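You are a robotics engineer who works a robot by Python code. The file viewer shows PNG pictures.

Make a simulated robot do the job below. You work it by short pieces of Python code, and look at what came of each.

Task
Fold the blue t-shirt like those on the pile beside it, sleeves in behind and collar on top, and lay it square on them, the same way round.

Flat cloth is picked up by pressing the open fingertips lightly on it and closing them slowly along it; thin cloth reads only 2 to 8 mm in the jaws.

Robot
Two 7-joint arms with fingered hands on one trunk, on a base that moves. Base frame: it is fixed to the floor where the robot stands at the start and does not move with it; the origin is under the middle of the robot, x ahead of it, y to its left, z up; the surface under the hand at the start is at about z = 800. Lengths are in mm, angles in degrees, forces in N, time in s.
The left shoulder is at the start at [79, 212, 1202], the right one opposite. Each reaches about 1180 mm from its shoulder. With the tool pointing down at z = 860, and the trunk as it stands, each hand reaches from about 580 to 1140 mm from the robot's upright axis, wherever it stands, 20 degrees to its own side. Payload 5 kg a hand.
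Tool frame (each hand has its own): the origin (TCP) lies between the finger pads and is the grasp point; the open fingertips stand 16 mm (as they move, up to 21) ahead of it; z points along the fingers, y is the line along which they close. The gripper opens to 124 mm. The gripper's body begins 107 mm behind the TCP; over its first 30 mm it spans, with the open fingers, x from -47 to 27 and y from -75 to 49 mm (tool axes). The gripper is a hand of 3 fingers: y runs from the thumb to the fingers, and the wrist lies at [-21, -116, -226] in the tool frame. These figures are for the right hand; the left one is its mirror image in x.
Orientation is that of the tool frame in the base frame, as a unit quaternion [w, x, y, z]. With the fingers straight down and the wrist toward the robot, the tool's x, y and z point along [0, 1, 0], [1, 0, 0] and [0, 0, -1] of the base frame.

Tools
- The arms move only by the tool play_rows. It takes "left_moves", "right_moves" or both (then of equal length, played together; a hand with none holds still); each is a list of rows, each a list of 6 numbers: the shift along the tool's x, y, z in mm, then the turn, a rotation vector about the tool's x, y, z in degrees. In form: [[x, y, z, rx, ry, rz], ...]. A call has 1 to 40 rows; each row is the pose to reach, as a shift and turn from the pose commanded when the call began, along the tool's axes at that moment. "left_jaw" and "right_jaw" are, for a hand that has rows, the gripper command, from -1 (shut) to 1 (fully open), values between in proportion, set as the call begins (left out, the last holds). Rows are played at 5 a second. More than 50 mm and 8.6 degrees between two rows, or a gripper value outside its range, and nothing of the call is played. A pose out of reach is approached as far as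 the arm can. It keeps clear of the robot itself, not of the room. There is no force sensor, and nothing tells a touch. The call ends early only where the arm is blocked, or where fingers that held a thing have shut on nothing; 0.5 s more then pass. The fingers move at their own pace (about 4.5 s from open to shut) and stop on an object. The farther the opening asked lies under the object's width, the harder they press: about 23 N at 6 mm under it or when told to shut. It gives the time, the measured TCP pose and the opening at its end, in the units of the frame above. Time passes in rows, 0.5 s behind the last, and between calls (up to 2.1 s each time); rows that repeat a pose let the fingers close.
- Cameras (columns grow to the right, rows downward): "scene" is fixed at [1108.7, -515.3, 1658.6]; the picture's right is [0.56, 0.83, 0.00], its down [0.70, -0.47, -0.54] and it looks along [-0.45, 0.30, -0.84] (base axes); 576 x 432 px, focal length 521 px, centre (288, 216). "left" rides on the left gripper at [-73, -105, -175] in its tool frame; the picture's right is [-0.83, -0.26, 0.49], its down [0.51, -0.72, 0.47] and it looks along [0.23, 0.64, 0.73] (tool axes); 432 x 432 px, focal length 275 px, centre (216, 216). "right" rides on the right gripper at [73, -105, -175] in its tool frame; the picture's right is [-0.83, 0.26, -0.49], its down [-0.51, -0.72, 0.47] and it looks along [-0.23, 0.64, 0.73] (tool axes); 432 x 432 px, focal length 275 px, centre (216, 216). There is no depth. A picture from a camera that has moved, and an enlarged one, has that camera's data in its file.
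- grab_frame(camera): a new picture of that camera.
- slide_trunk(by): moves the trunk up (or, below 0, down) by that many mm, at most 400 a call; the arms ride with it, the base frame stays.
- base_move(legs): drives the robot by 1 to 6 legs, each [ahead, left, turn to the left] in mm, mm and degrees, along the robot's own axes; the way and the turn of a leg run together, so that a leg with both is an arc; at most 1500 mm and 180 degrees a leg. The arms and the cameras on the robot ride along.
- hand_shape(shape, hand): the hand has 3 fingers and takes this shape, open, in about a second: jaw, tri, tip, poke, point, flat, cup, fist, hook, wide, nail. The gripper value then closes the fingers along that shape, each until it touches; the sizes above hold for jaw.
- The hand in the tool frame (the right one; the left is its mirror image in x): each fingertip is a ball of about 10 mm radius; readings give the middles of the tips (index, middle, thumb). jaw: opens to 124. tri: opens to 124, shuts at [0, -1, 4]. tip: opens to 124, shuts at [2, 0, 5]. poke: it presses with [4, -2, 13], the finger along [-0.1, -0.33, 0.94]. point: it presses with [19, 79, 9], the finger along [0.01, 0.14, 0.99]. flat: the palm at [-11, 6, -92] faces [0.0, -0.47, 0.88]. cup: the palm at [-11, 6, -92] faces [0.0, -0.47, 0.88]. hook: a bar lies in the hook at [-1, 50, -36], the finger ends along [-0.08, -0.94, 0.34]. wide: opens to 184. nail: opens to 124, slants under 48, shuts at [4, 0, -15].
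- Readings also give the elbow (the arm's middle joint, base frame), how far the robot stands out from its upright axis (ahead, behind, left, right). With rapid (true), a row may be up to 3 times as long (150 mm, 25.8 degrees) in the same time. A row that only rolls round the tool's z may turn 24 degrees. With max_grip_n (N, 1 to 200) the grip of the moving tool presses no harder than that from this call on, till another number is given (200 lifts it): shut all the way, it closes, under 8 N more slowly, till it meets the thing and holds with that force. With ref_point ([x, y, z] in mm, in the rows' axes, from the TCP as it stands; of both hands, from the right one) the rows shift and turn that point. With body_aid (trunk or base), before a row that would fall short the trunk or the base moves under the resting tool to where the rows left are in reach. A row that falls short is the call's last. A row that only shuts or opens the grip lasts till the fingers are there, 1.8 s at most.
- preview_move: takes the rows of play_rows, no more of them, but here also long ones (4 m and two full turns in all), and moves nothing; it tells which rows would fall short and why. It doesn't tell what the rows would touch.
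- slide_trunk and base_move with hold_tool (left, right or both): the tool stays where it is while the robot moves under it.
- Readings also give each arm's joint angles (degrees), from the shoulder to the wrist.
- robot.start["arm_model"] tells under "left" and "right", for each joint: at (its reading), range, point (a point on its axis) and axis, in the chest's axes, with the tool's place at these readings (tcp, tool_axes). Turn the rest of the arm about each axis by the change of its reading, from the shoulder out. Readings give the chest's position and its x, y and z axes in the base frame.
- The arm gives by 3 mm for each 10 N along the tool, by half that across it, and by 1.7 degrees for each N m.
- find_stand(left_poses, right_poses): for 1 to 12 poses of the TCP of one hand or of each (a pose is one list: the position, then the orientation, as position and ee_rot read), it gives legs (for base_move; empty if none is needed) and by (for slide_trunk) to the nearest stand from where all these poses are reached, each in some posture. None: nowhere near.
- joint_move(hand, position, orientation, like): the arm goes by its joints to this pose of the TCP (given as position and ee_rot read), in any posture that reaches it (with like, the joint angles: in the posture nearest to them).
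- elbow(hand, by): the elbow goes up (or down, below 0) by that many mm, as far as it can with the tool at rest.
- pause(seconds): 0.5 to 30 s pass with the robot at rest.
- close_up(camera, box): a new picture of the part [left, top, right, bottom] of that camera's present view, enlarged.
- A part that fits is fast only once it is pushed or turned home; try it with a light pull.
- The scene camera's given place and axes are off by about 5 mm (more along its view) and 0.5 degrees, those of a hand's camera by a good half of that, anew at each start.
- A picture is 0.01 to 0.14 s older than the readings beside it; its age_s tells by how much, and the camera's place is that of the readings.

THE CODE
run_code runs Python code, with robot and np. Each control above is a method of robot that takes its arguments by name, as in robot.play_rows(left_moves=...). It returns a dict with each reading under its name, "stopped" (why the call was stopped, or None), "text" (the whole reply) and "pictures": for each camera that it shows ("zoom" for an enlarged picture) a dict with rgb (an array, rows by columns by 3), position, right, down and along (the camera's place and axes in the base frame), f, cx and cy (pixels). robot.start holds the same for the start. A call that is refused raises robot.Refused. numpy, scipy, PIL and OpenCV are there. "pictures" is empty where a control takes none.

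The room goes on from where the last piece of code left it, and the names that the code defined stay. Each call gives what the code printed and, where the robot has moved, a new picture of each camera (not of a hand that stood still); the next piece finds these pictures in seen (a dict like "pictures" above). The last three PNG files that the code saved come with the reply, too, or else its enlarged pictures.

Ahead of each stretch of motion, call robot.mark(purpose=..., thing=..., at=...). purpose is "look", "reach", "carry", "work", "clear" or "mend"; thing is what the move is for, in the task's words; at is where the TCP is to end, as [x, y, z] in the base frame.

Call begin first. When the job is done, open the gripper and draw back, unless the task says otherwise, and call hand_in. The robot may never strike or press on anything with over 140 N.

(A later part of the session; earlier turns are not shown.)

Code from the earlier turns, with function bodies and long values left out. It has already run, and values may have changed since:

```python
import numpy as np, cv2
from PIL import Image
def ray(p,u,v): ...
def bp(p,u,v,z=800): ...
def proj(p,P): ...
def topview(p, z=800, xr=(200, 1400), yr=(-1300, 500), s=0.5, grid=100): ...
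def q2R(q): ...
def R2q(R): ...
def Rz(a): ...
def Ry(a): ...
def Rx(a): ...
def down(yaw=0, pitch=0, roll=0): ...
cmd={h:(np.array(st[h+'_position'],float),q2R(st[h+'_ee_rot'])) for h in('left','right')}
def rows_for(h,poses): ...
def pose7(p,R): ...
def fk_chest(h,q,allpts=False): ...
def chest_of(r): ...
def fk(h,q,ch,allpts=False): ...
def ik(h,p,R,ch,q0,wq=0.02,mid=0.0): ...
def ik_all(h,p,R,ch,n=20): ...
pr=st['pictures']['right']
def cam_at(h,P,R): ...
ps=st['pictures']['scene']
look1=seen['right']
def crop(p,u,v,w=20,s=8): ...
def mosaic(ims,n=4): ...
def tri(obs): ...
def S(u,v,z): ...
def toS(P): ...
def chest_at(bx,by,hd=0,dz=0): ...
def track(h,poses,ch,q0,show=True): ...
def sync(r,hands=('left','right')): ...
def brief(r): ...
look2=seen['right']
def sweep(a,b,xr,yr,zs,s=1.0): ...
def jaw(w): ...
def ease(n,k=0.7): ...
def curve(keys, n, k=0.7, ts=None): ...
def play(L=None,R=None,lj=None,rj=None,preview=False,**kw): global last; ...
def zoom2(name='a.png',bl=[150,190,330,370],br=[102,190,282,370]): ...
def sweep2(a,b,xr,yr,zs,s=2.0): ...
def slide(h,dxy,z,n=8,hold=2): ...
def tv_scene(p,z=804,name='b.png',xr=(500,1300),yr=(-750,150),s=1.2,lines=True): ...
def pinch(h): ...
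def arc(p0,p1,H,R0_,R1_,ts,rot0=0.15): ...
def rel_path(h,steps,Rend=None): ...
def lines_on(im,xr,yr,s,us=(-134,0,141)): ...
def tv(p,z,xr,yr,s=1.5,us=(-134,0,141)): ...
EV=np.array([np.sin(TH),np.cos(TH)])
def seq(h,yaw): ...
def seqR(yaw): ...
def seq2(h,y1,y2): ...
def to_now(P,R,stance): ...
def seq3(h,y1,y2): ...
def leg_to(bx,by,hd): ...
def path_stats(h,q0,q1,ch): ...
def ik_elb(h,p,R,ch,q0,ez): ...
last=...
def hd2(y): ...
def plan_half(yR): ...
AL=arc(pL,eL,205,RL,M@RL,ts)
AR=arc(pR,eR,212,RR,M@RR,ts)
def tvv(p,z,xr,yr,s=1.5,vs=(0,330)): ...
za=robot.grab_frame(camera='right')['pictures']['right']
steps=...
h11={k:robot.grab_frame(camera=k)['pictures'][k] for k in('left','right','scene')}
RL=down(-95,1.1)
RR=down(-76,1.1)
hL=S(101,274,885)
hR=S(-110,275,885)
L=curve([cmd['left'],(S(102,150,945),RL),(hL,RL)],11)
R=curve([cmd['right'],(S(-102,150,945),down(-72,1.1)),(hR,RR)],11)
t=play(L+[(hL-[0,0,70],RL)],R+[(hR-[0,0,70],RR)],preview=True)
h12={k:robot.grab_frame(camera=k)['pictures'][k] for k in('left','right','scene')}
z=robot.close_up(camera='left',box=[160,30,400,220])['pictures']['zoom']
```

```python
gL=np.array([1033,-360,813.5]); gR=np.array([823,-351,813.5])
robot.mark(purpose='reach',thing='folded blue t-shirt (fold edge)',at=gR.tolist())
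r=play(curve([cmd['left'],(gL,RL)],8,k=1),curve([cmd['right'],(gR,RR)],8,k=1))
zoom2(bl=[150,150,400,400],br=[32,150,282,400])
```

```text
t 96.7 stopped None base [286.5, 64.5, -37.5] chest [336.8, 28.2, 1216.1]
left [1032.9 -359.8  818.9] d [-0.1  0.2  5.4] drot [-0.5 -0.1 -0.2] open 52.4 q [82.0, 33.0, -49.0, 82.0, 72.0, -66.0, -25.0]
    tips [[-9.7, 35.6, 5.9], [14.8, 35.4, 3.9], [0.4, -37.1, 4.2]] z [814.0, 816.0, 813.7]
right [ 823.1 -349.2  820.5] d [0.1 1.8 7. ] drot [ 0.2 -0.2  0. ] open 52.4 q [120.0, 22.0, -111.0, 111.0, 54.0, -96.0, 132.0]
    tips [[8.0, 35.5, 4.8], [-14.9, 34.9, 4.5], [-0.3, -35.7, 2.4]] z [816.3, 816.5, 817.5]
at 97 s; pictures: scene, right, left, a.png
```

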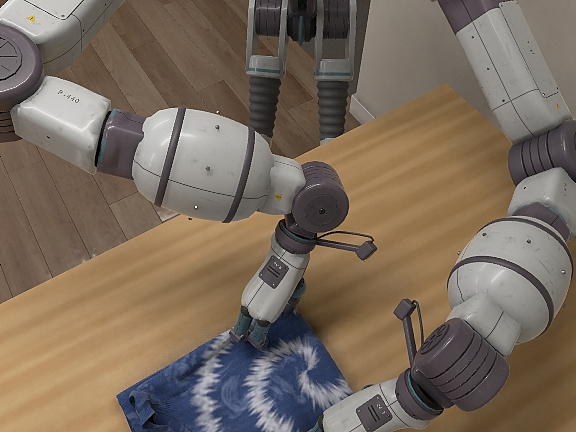

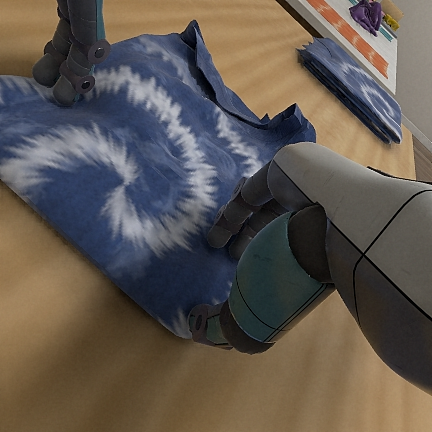

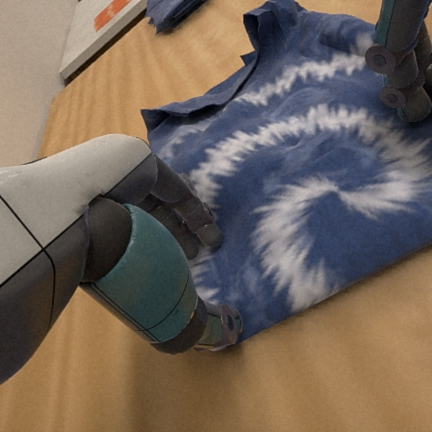

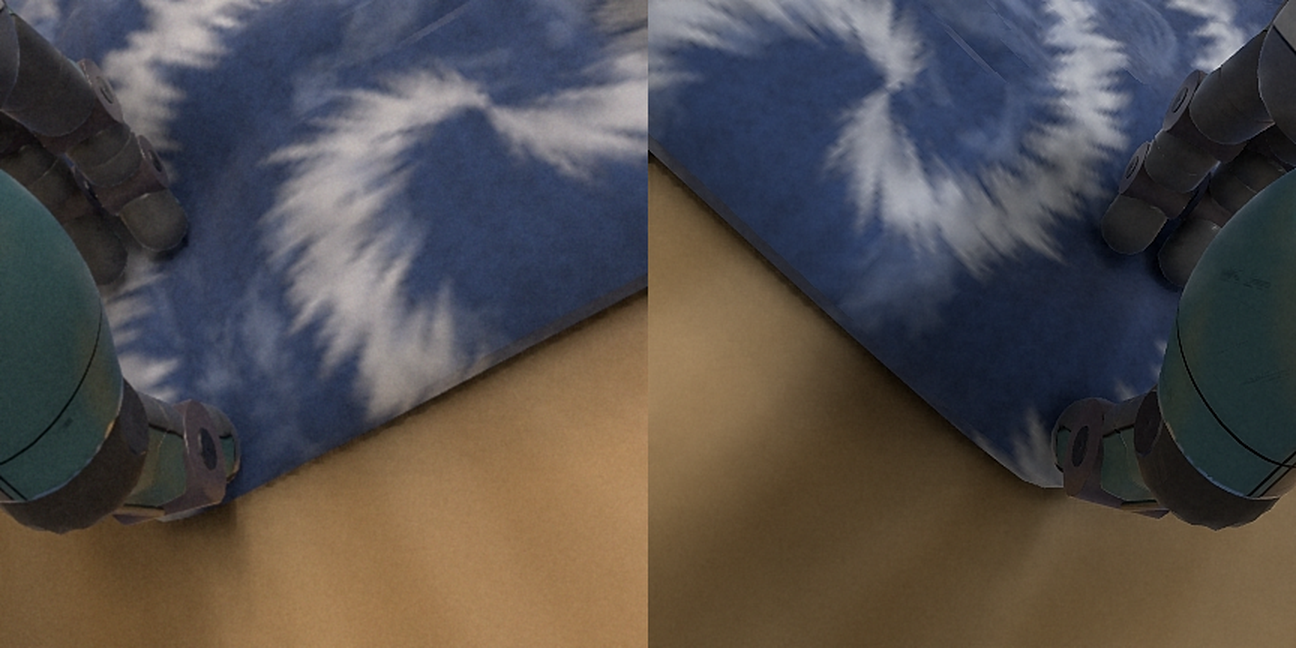

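```python
robot.mark(purpose='work',thing='folded blue t-shirt (pinch fold edge)',at=[830,-378,817])
r=play(slide('left',hd2(-95)*28,815.5,n=8,hold=3),slide('right',hd2(-76)*28,817,n=8,hold=3),-1,-1)
zoom2(bl=[150,120,432,402],br=[0,100,282,382])
h13={k:robot.grab_frame(camera=k)['pictures'][k] for k in('left','right','scene')}
Image.fromarray(np.hstack([tvv(h13[k],812,(720,1120),(-680,-260),1.2,(0,315)) for k in('scene','left','right')])).save('b.png')
```

```text
t 99.9 stopped None base [286.5, 64.5, -37.5] chest [337.2, 28.1, 1215.6]
left [1030.1 -386.8  820.2] d [-0.5  1.1  4.7] drot [-0.3 -0.2 -0.3] open 6.5 q [84.0, 30.0, -50.0, 79.0, 71.0, -66.0, -25.0]
    tips [[-7.6, 4.8, 3.2], [16.1, 5.0, 5.1], [-1.3, -25.2, 4.2]] z [817.1, 815.3, 815.4]
right [ 829.9 -376.6  821.9] d [0.1 1.6 4.9] drot [ 0.1 -0.2  0. ] open 4.7 q [120.0, 24.0, -111.0, 109.0, 53.0, -93.0, 130.0]
    tips [[9.1, -0.5, 4.5], [-15.4, 4.8, 4.8], [-0.1, -25.3, 4.4]] z [817.4, 817.1, 817.0]
at 101 s; pictures: scene, right, left, a.png, b.png
```

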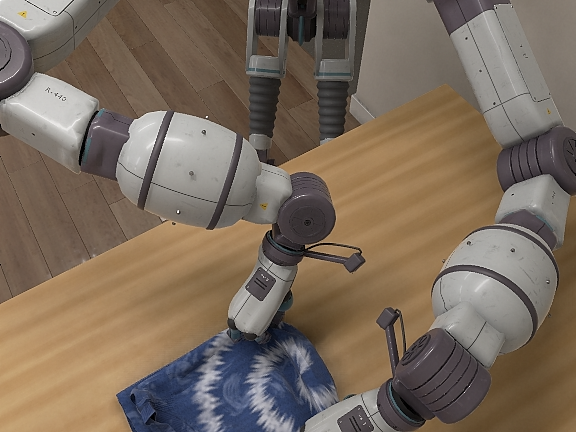

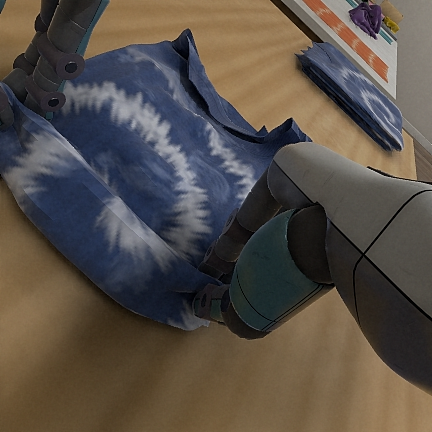

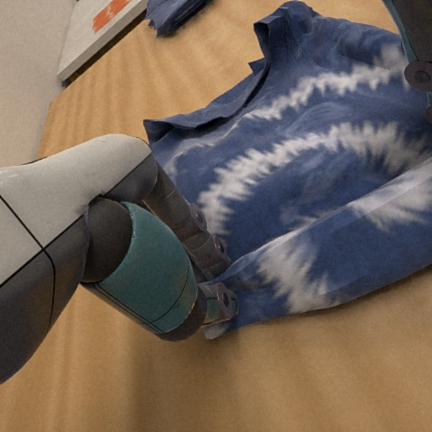

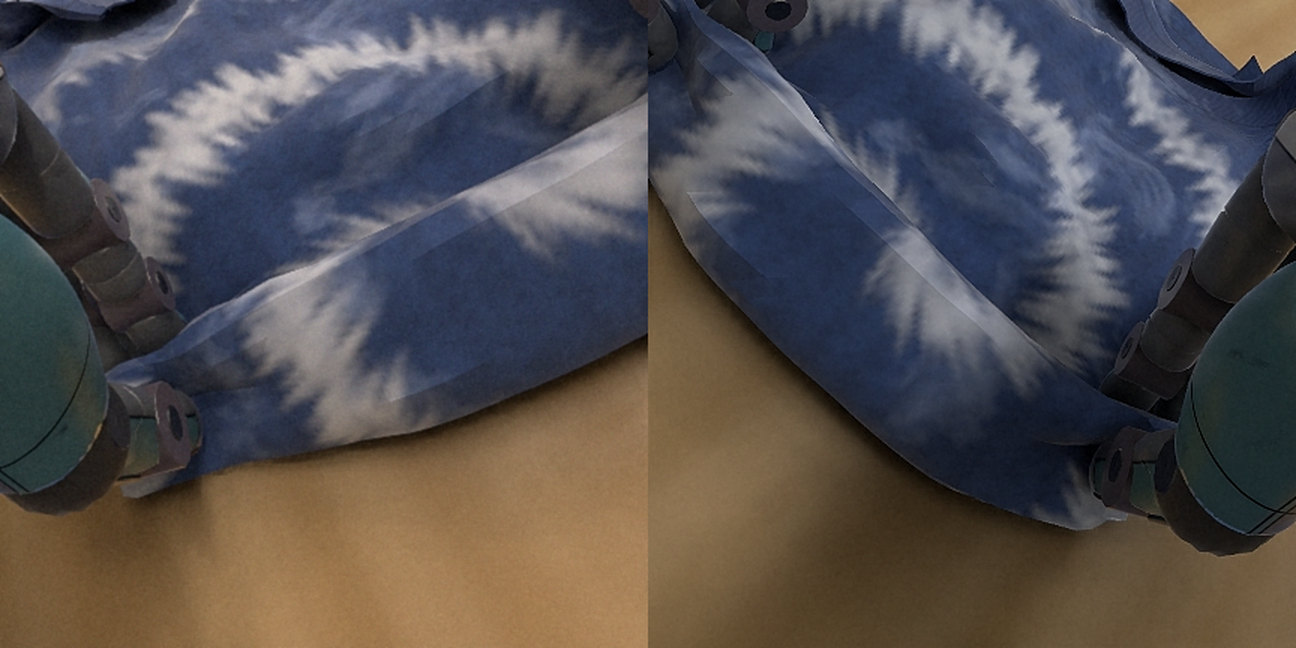

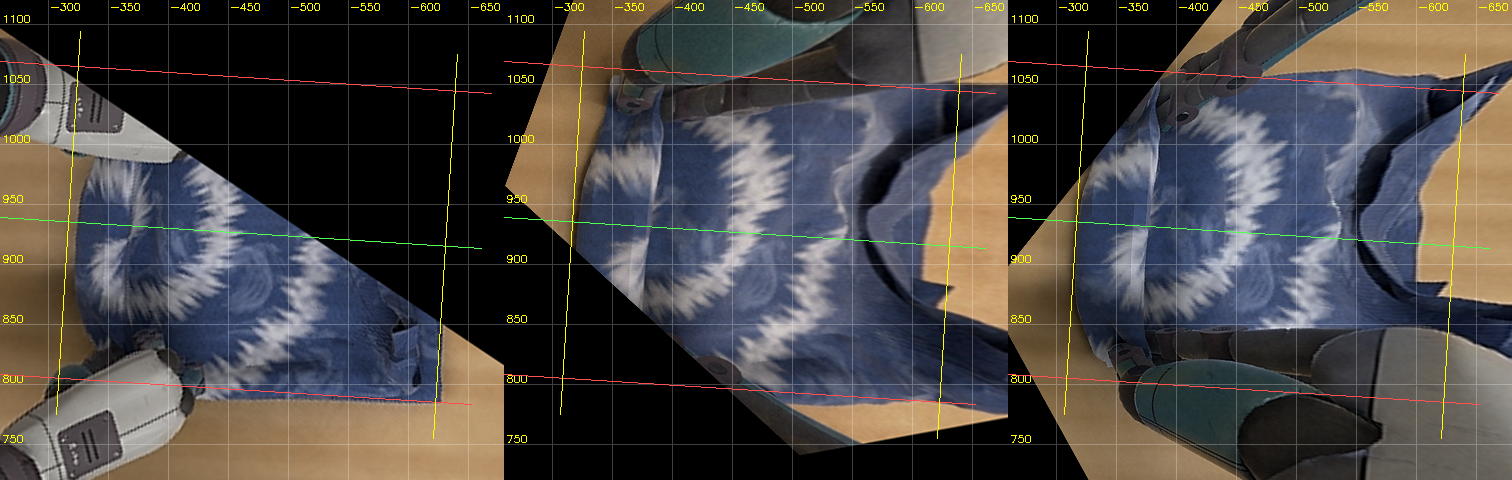

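```python
grabL=(cmd['left'][0].copy(),RL); grabR=(cmd['right'][0].copy(),RR)
def up(h,Rr):
    p=cmd[h][0].copy(); p[2]=821
    return curve([(p,Rr),(p+np.r_[-EV*25,110],Rr),(p+np.r_[-EV*90,270],Rr),(p+np.r_[-EV*115,370],Rr)],18,k=0.8)
L=up('left',RL); R=up('right',RR)
t=play(L,R,preview=True)
if 'short' not in t:
    robot.mark(purpose='carry',thing='folded blue t-shirt',at=R[-1][0].tolist())
    r=play(L,R); zoom2(bl=[150,120,432,432],br=[0,100,282,412])
```

```text
left max step 31.5 0.0
right max step 31.5 0.0
every row is in reach
left fingertips at the last pose, as now bent (base frame): [[1014.0, -504.0, 1186.0], [1039.0, -506.0, 1186.0], [1025.0, -478.0, 1186.0]]
right fingertips at the last pose, as now bent (base frame): [[830.0, -492.0, 1187.0], [807.0, -500.0, 1186.0], [817.0, -470.0, 1187.0]]
t 105.7 stopped None base [286.5, 64.5, -37.5] chest [338.6, 27.0, 1215.8]
left [1024.  -502.  1191.2] d [0.7 0.7 0.2] drot [-0. -0. -0.] open 0.0 q [116.0, 15.0, -48.0, 60.0, 76.0, -86.0, -19.0]
    tips [[-8.8, 1.4, 4.9], [15.9, 1.8, 5.9], [-0.9, -23.5, 4.0]] z [1186.3, 1185.4, 1186.7]
right [ 823.1 -492.5 1190.9] d [ 0.5  0.4 -0.1] drot [-0.2 -0.   0. ] open 0.0 q [145.0, 34.0, -97.0, 103.0, 74.0, -102.0, 101.0]
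    tips [[7.1, 1.2, 4.4], [-17.8, 2.9, 4.9], [-0.6, -22.6, 3.9]] z [1186.5, 1186.1, 1186.5]
at 106 s; pictures: scene, right, left, a.png
```

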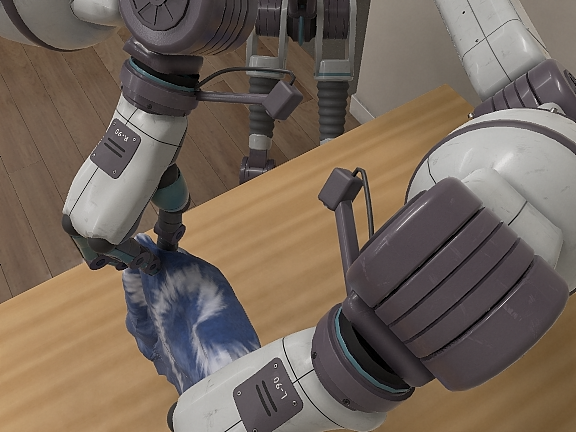

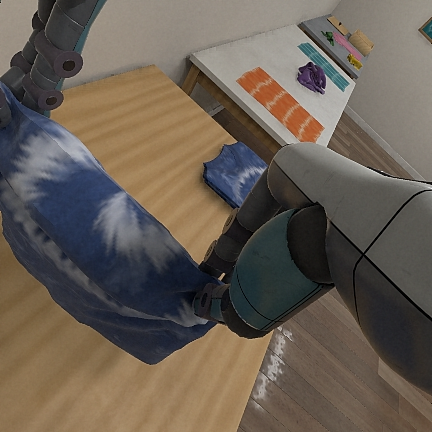

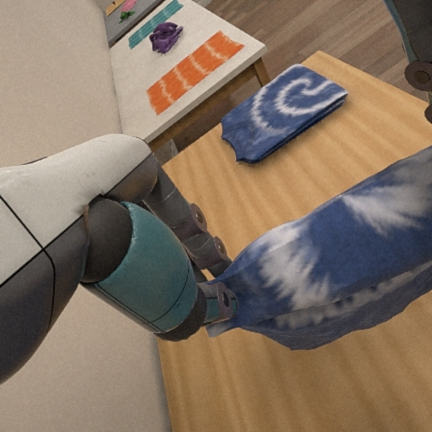

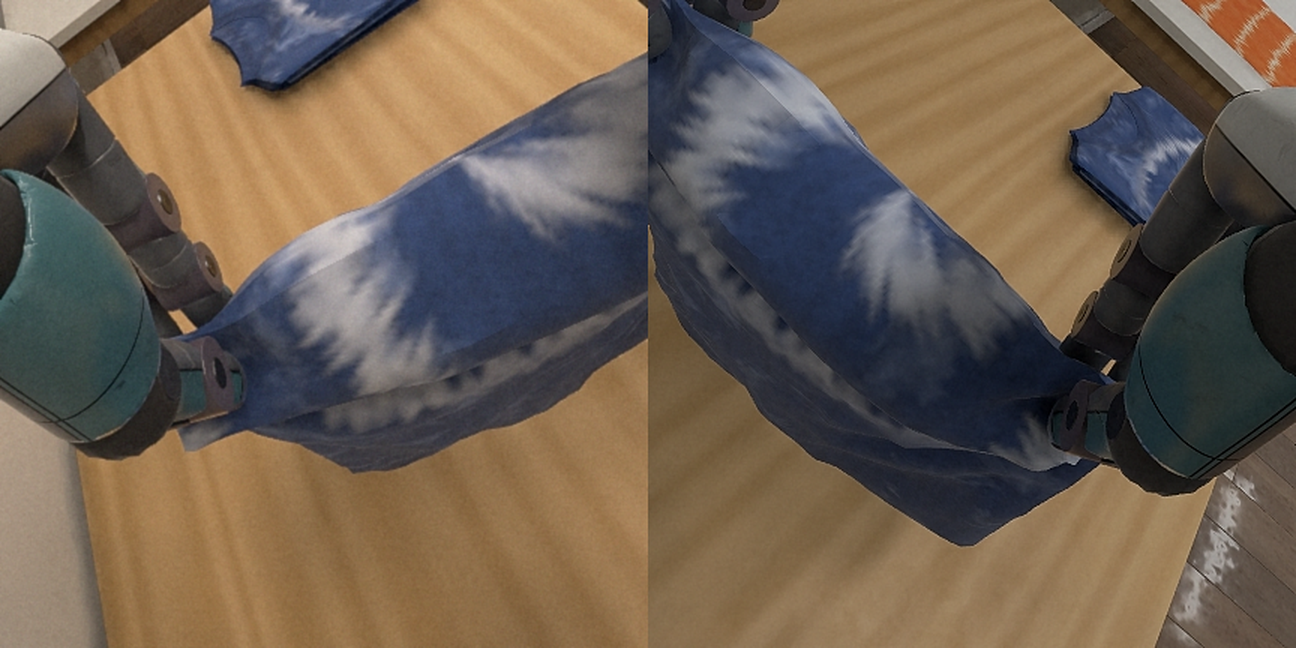

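```python
h14=dict(seen)
z=robot.close_up(camera='scene',box=[90,220,290,420])['pictures']['zoom']
Image.fromarray(z['rgb']).resize((864,int(864*z['rgb'].shape[0]/z['rgb'].shape[1])),Image.LANCZOS).save('a.png')
for zz in(880,900,920,940,960): print(zz,bp(h14['right'],154,364,zz).round(),bp(h14['left'],305,350,zz).round(),bp(h14['right'],78,321,zz).round(),bp(h14['scene'],157,368,zz).round())
Image.fromarray(np.hstack([topview(h14['left'],825,(500,1000),(-1350,-930),1.5,50),topview(h14['right'],825,(500,1000),(-1350,-930),1.5,50)])).save('b.png')
Mid=(cmd['left'][0]+cmd['right'][0])/2
def turned(h,a,shift=(0,0,0),extra=0):
    p,Rr=cmd[h]; return (Mid+Rz(a)@(p-Mid)+np.array(shift,float),Rz(a+extra)@Rr)
es=ease(14,0.8)
L=[turned('left',56*e) for e in es]; R=[turned('right',56*e) for e in es]
t=play(L,R,preview=True)
```

```text
880 [ 755. -498.  880.] [1043. -495.  880.] [ 891. -477.  880.] [ 810. -551.  880.]
900 [ 760. -492.  900.] [1040. -490.  900.] [ 890. -472.  900.] [ 817. -550.  900.]
920 [ 764. -487.  920.] [1037. -486.  920.] [ 889. -468.  920.] [ 825. -549.  920.]
940 [ 769. -482.  940.] [1033. -481.  940.] [ 888. -464.  940.] [ 833. -548.  940.]
960 [ 774. -477.  960.] [1030. -477.  960.] [ 887. -459.  960.] [ 840. -547.  960.]
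left max step 10.1 5.8
right max step 10.1 5.8
every row is in reach
left fingertips at the last pose, as now bent (base frame): [[979.0, -425.0, 1186.0], [995.0, -406.0, 1186.0], [964.0, -403.0, 1186.0]]
right fingertips at the last pose, as now bent (base frame): [[866.0, -572.0, 1187.0], [860.0, -595.0, 1186.0], [841.0, -570.0, 1187.0]]
at 107 s; pictures: scene, a.png, b.png
```

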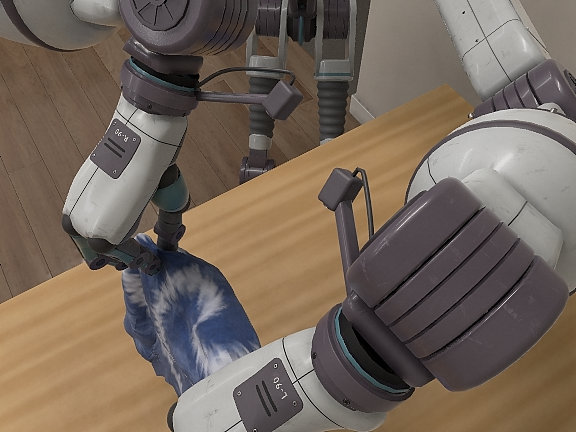

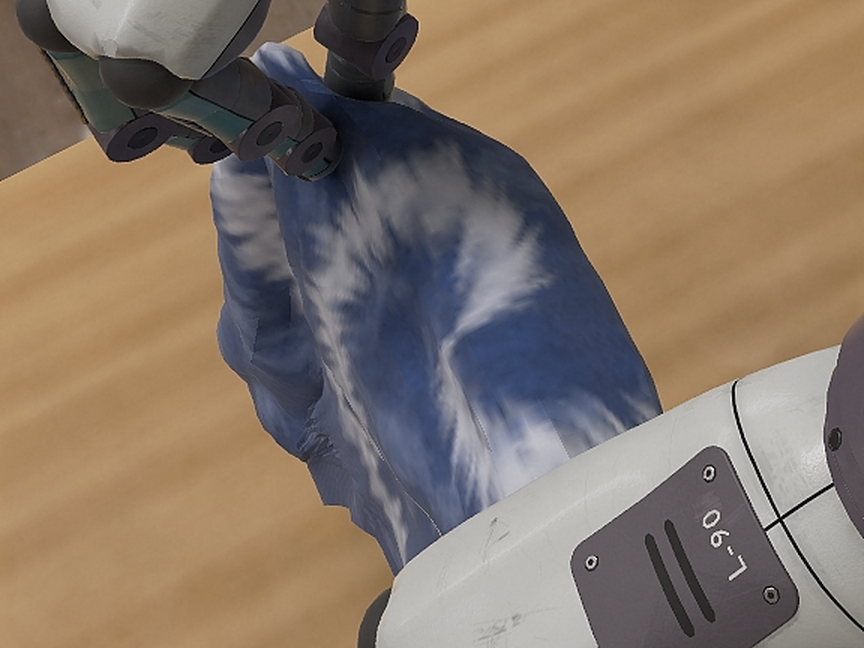

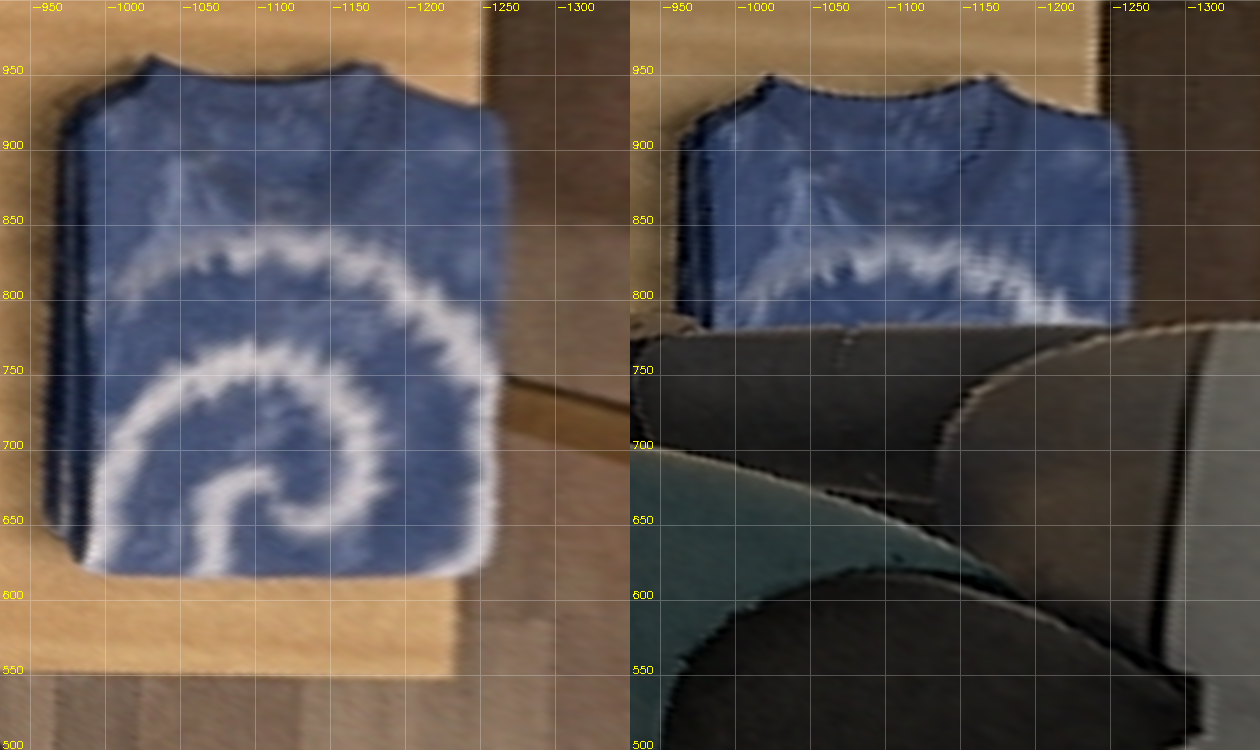

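```python
robot.mark(purpose='carry',thing='folded blue t-shirt',at=R[-1][0].tolist())
r=play(L,R)
h15={k:robot.grab_frame(camera=k)['pictures'][k] for k in('left','right','scene')}
z=robot.close_up(camera='scene',box=[90,232,290,432])['pictures']['zoom']
Image.fromarray(z['rgb']).resize((864,int(864*z['rgb'].shape[0]/z['rgb'].shape[1])),Image.LANCZOS).save('a.png')
```

```text
t 109.9 stopped None base [286.5, 64.5, -37.5] chest [338.6, 27.1, 1216.9]
left [ 983.8 -416.7 1190.8] d [ 0.7  0.6 -0.2] drot [0.2 0.1 0.1] open 0.0 q [113.0, 24.0, -54.0, 92.0, 50.0, -101.0, 49.0]
    tips [[-9.4, 0.7, 3.9], [16.5, 2.3, 4.8], [3.4, -23.6, 3.7]] z [1186.9, 1186.1, 1186.7]
right [ 863.1 -577.6 1191.7] d [0.3 0.7 0.7] drot [ 0.  -0.1 -0.1] open 0.0 q [138.0, 44.0, -91.0, 92.0, 83.0, -69.0, 34.0]
    tips [[6.0, 1.9, 4.3], [-16.9, 1.3, 4.6], [1.8, -23.4, 4.3]] z [1187.4, 1187.1, 1186.9]
at 111 s; pictures: scene, right, left, a.png
```

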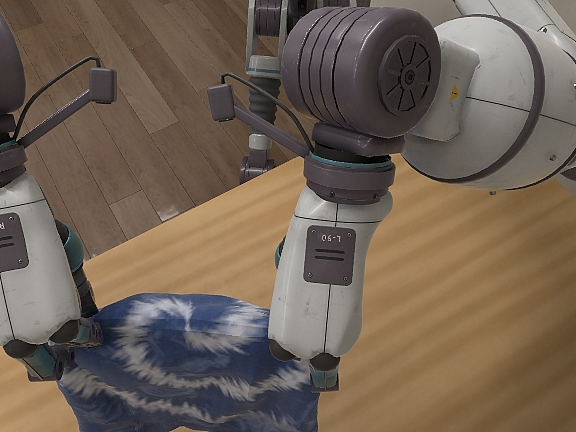

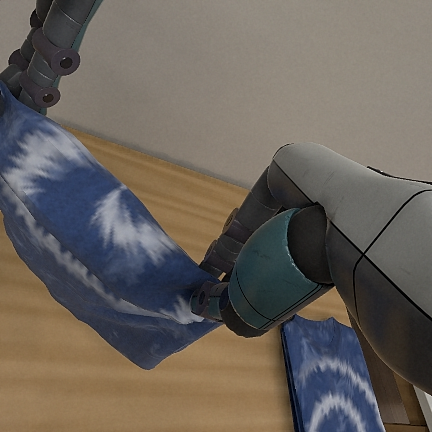

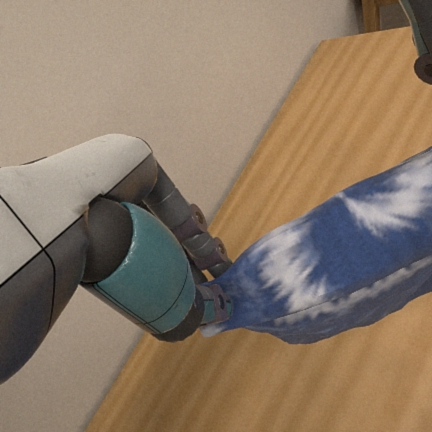

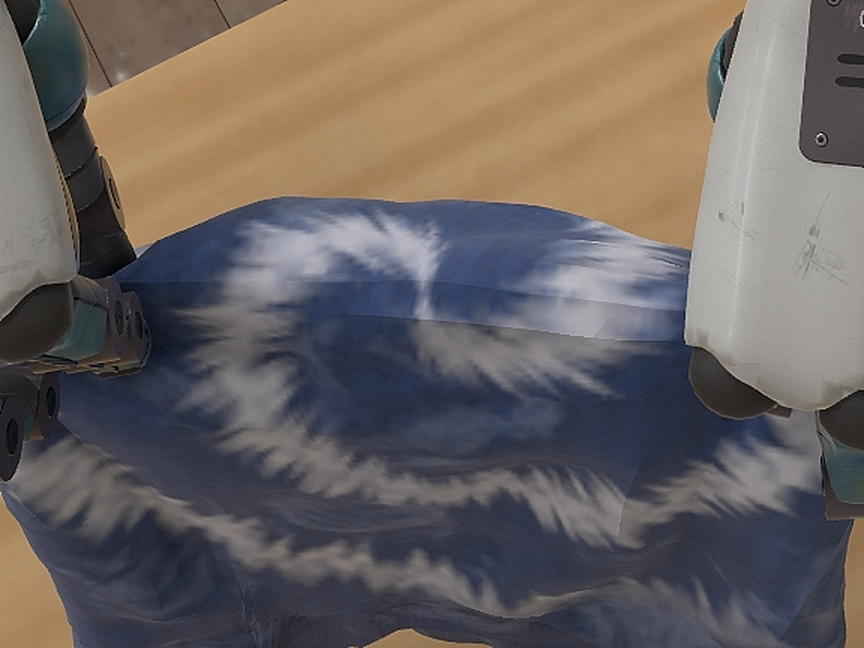

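```python
nx,ny,nh=last['robot x, y, heading']
relM=Rz(-nh)@((cmd['left'][0]+cmd['right'][0])/2-[nx,ny,0]); print(relM)
lg=leg_to(100,-1119-relM[1],0); print(lg)
robot.mark(purpose='carry',thing='folded blue t-shirt (to the pile)',at=[920,-1219,1191])
r=robot.base_move(legs=[lg]); last=r; sync(r); brief(r)
```

```text
[ 847.23536423  -58.66204415 1191.        ]
[188.3079382293306, -1145.4265675773083, 37.5]
t 121.0 stopped None base [108.7, -1053.8, 0.2] chest [169.5, -1053.8, 1217.0]
left [  951.2 -1011.8  1191.2] d [0. 0. 0.] drot [0. 0. 0.] open 0.0 q [113.0, 24.0, -54.0, 92.0, 50.0, -101.0, 49.0]
    tips [[-8.8, -0.3, 4.0], [16.9, 3.4, 6.2], [6.3, -22.7, 3.4]] z [1187.2, 1185.1, 1187.5]
right [  954.4 -1212.9  1191.4] d [0. 0. 0.] drot [0. 0. 0.] open 0.0 q [138.0, 44.0, -91.0, 92.0, 83.0, -69.0, 34.0]
    tips [[6.6, 1.9, 5.5], [-16.2, -0.7, 4.3], [3.5, -22.5, 4.3]] z [1185.9, 1187.1, 1186.6]
at 121 s; pictures: scene, right, left
```

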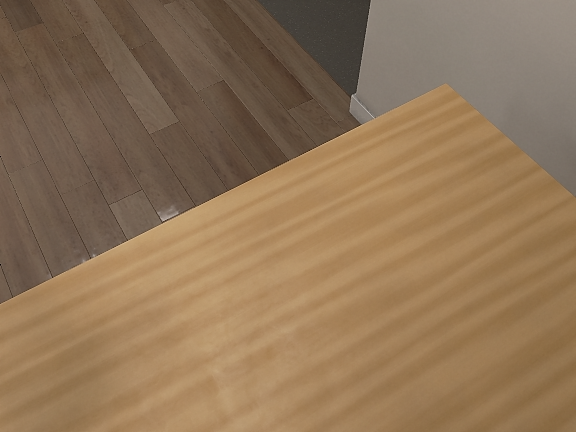

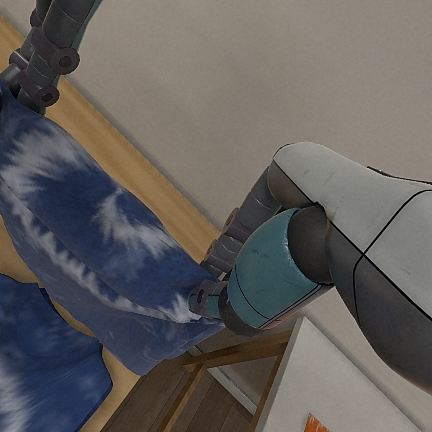

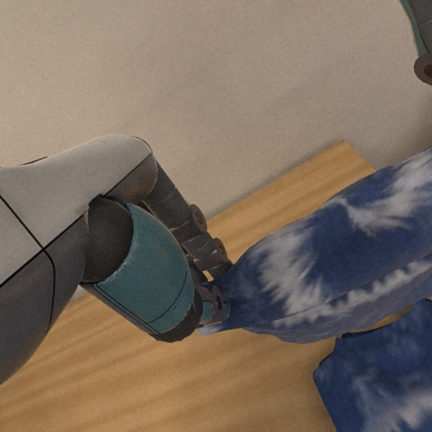

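```python
h16={k:robot.grab_frame(camera=k)['pictures'][k] for k in('left','right')}
print(h16['left']['position'],h16['right']['position'])
Image.fromarray(np.hstack([topview(p,825,(580,1020),(-1330,-930),1.5,50) for p in(h16['left'],h16['right'],look1)])).save('b.png')
zl=robot.close_up(camera='left',box=[232,232,432,432])['pictures']['zoom']; zr=robot.close_up(camera='right',box=[0,202,230,432])['pictures']['zoom']
Image.fromarray(np.hstack([zl['rgb'],zr['rgb']])).resize((1296,648),Image.LANCZOS).save('a.png')
```

```text
[  842.1 -1083.3  1364. ] [  829.3 -1176.1  1364.6]
at 122 s; pictures: b.png, a.png
```

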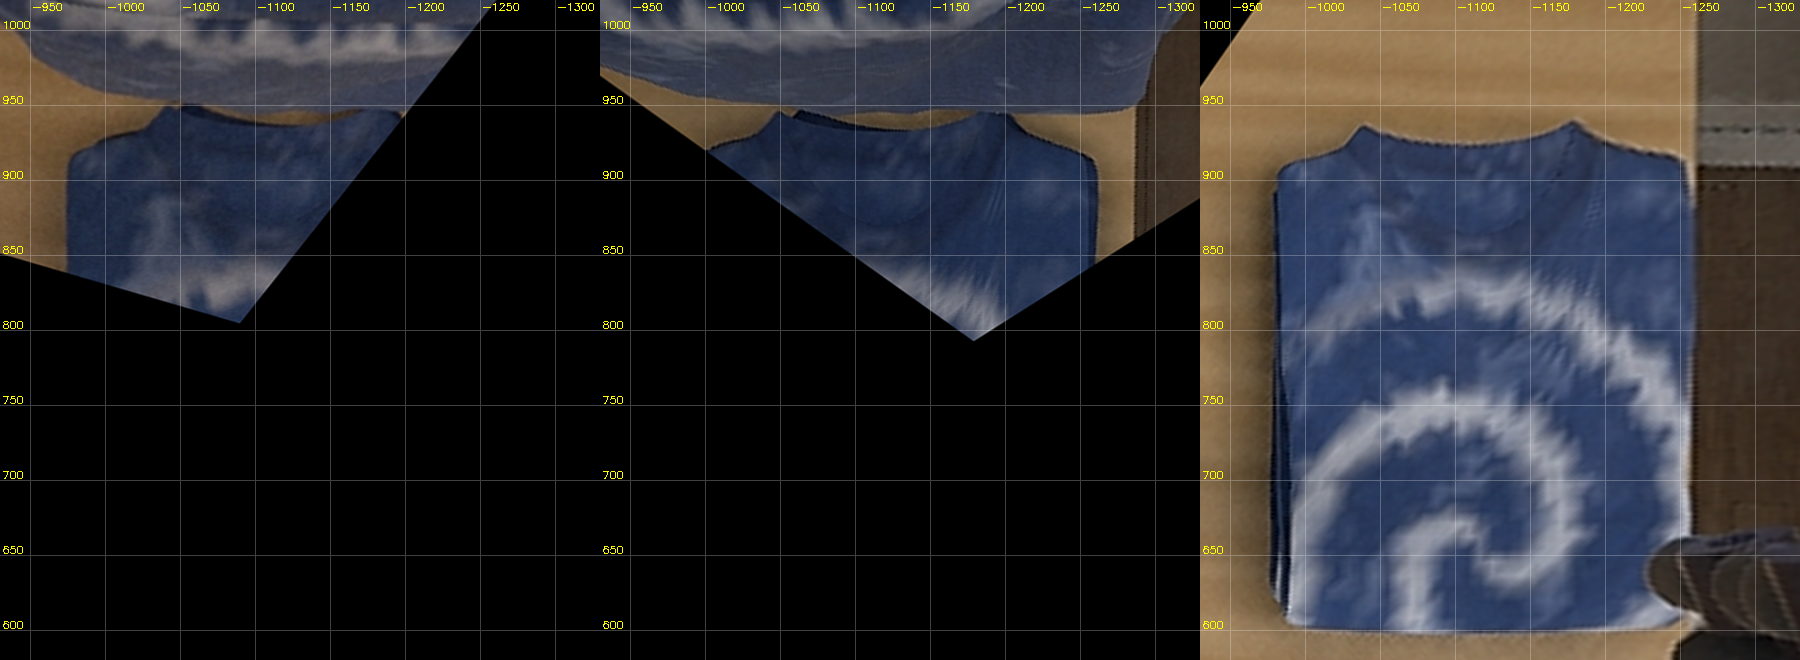

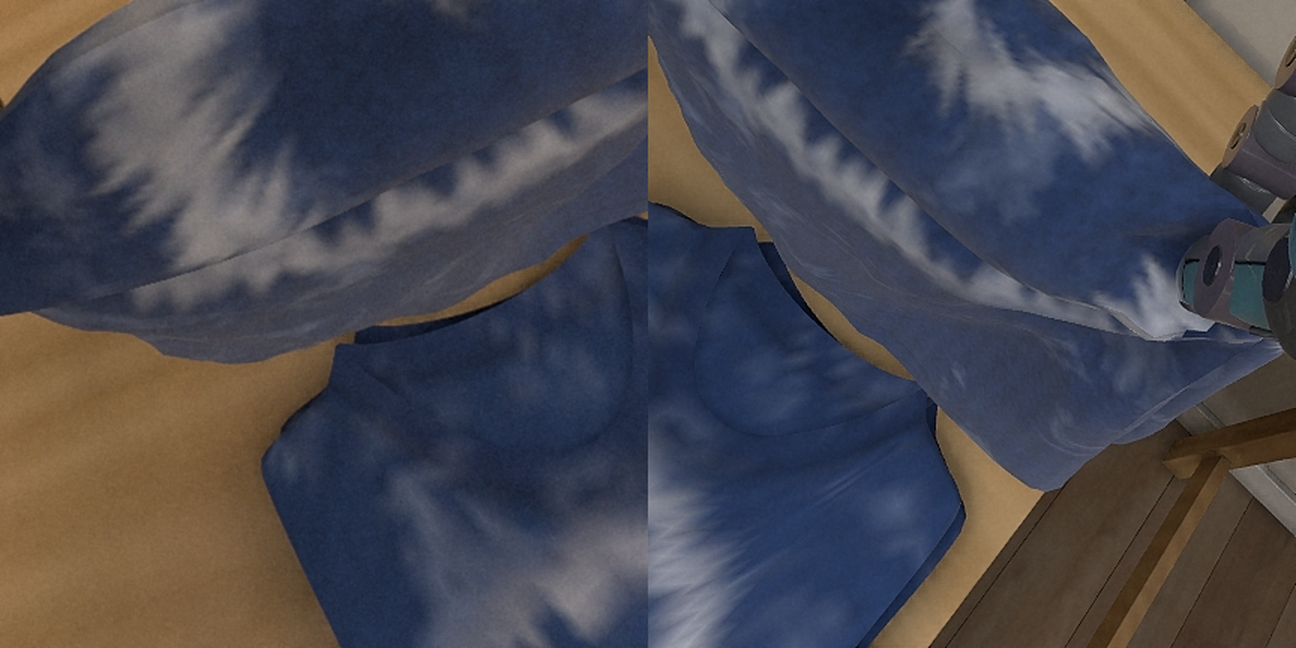

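```python
RLp=down(-95+92.8,1.1); RRp=down(-76+92.8,1.1)
ym=-1113
def lay(h,Rr,dy):
    p,R_=cmd[h]
    ks=[(p,R_)]+[(np.array([x,ym+dy,z]),Rr) for x,z in[(972,1150),(950,1097),(800,982),(705,893),(678,866)]]
    return curve(ks,27,k=0.7)
L=lay('left',RLp,100.5); R=lay('right',RRp,-100.5)
t=play(L+[(np.array([665,ym+100.5,843]),RLp)],R+[(np.array([665,ym-100.5,843]),RRp)],preview=True)
if 'short' not in t:
    robot.mark(purpose='carry',thing='folded blue t-shirt (onto the pile)',at=[671,ym-100.5,846])
    r=play(L,R)
    h17={k:robot.grab_frame(camera=k)['pictures'][k] for k in('left','right')}
    def pile_outline(im,xr,yr,s):
        def px(x,y): return (int(round((yr[1]-y)*s)),int(round((xr[1]-x)*s)))
        P=[(607,-985),(915,-978),(945,-1042),(933,-1112),(946,-1184),(917,-1256),(607,-1251)]
        cv2.polylines(im,[np.array([px(*p) for p in P],np.int32)],True,(255,80,80),1); return im
    def tvp(p,z,s=1.5,xr=(540,1040),yr=(-1340,-900)): return pile_outline(topview(p,z,xr,yr,s,50),xr,yr,s)
    Image.fromarray(np.hstack([tvp(h17[k],838) for k in('left','right')])).save('b.png')
```

```text
left max step 26.4 0.3
right max step 26.4 0.2
every row is in reach
left fingertips at the last pose, as now bent (base frame): [[665.0, -1022.0, 839.0], [669.0, -996.0, 837.0], [643.0, -1006.0, 838.0]]
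right fingertips at the last pose, as now bent (base frame): [[665.0, -1207.0, 838.0], [670.0, -1230.0, 839.0], [643.0, -1216.0, 838.0]]
t 127.4 stopped None base [108.7, -1053.9, 0.2] chest [169.8, -1054.2, 1216.7]
left [  678.3 -1012.8   865.7] d [ 0.3 -0.3 -0.3] drot [-0.2  0.1 -0.1] open 0.0 q [81.0, 40.0, -68.0, 136.0, 28.0, -100.0, 75.0]
    tips [[-8.8, -0.3, 4.0], [16.9, 3.4, 6.2], [6.3, -22.7, 3.4]] z [861.7, 859.5, 861.9]
right [  677.6 -1213.5   866.3] d [-0.4  0.   0.3] drot [0.2 0.1 0.2] open 0.0 q [114.0, 64.0, -103.0, 138.0, 39.0, -63.0, 71.0]
    tips [[5.4, 1.5, 4.3], [-16.2, -0.7, 4.3], [4.4, -22.8, 3.6]] z [862.1, 861.9, 862.3]
at 128 s; pictures: scene, right, left, b.png
```

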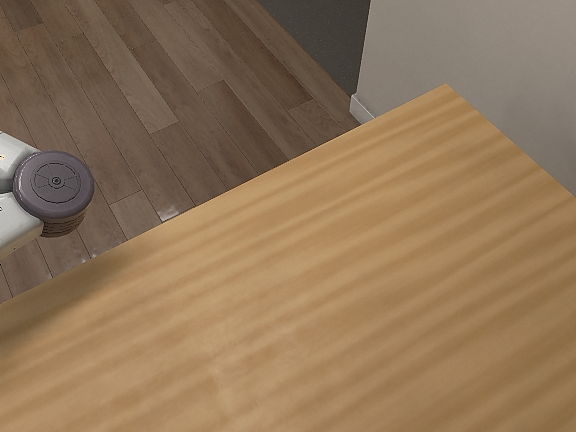

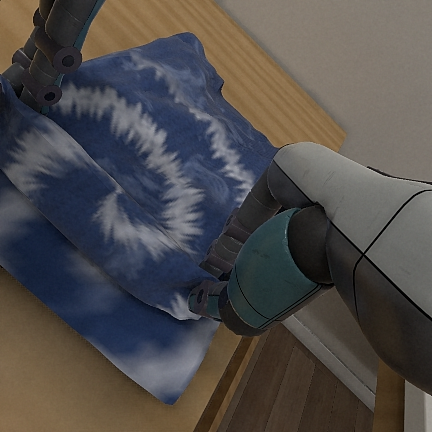

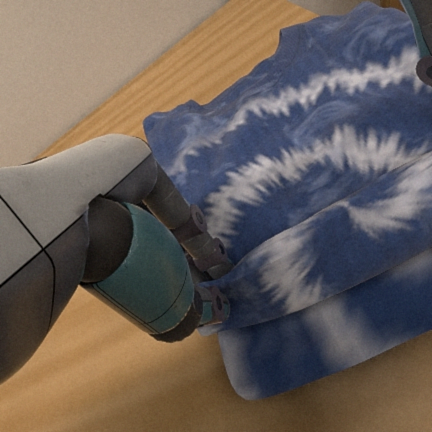

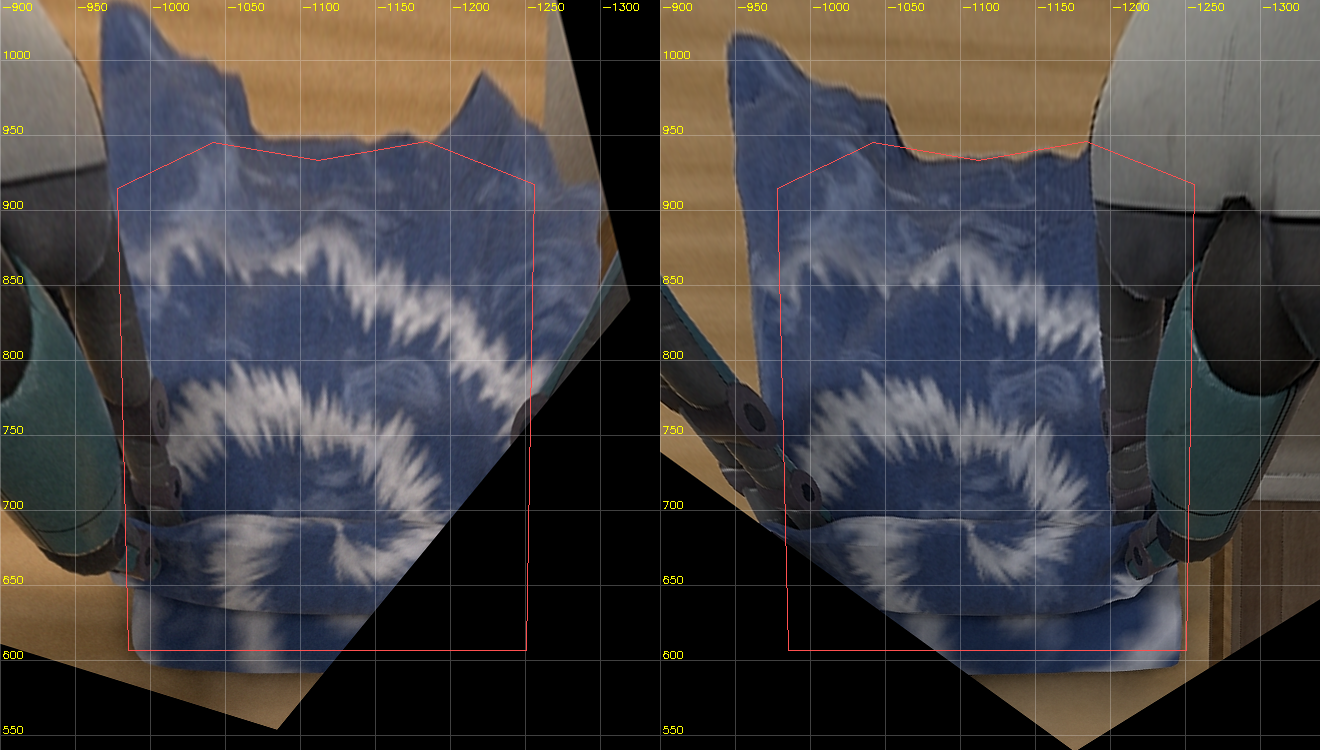

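```python
zl=robot.close_up(camera='left',box=[130,0,400,200])['pictures']['zoom']; zr=robot.close_up(camera='right',box=[100,10,320,200])['pictures']['zoom']
Image.fromarray(zl['rgb']).resize((zl['rgb'].shape[1]*3,zl['rgb'].shape[0]*3),Image.LANCZOS).save('a.png')
Image.fromarray(zr['rgb']).resize((zr['rgb'].shape[1]*3,zr['rgb'].shape[0]*3),Image.LANCZOS).save('c.png')
def heightmap(a,b,xs,ys,zs,w=22):
    xr=(min(xs)-40,max(xs)+40); yr=(min(ys)-40,max(ys)+40); best=np.full((len(xs),len(ys)),-1.); bz=np.zeros_like(best)
    for z in zs:
        I=[]
        for p in(a,b):
            A=cv2.cvtColor(topview(p,z,xr,yr,1,0),cv2.COLOR_RGB2GRAY).astype(np.float32); I.append(cv2.GaussianBlur(A,(0,0),1.5))
        for i,x in enumerate(xs):
            for j,y in enumerate(ys):
                r_=int(xr[1]-x); c=int(yr[1]-y); A=I[0][r_-w:r_+w,c-w:c+w]; B=I[1][r_-w:r_+w,c-w:c+w]
                if A.min()==0 or B.min()==0: continue
                s_=np.corrcoef(A.ravel(),B.ravel())[0,1]
                if s_>best[i,j]: best[i,j]=s_; bz[i,j]=z
    print('   y',ys)
    for i,x in enumerate(xs): print(x,[f'{int(bz[i,j])}({best[i,j]:.2f})' for j in range(len(ys))])
heightmap(h17['left'],h17['right'],[920,880,840,800,760,720,660,612],[-1010,-1050,-1090,-1130,-1170],range(815,900,2))
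```

```text
y [-1010, -1050, -1090, -1130, -1170]
920 ['867(0.65)', '867(0.43)', '815(0.67)', '849(0.55)', '853(0.58)']
880 ['853(0.81)', '893(0.64)', '841(0.77)', '873(0.51)', '821(0.67)']
840 ['899(0.49)', '873(0.60)', '835(0.67)', '871(0.56)', '855(0.77)']
800 ['815(0.46)', '823(0.72)', '863(0.81)', '855(0.79)', '875(0.88)']
760 ['845(0.76)', '817(0.79)', '867(0.87)', '853(0.86)', '899(0.82)']
720 ['859(0.75)', '865(0.87)', '855(0.91)', '851(0.90)', '857(0.94)']
660 ['0(-1.00)', '867(0.90)', '857(0.89)', '869(0.93)', '0(-1.00)']
612 ['0(-1.00)', '0(-1.00)', '0(-1.00)', '0(-1.00)', '0(-1.00)']
at 130 s; pictures: a.png, c.png
```

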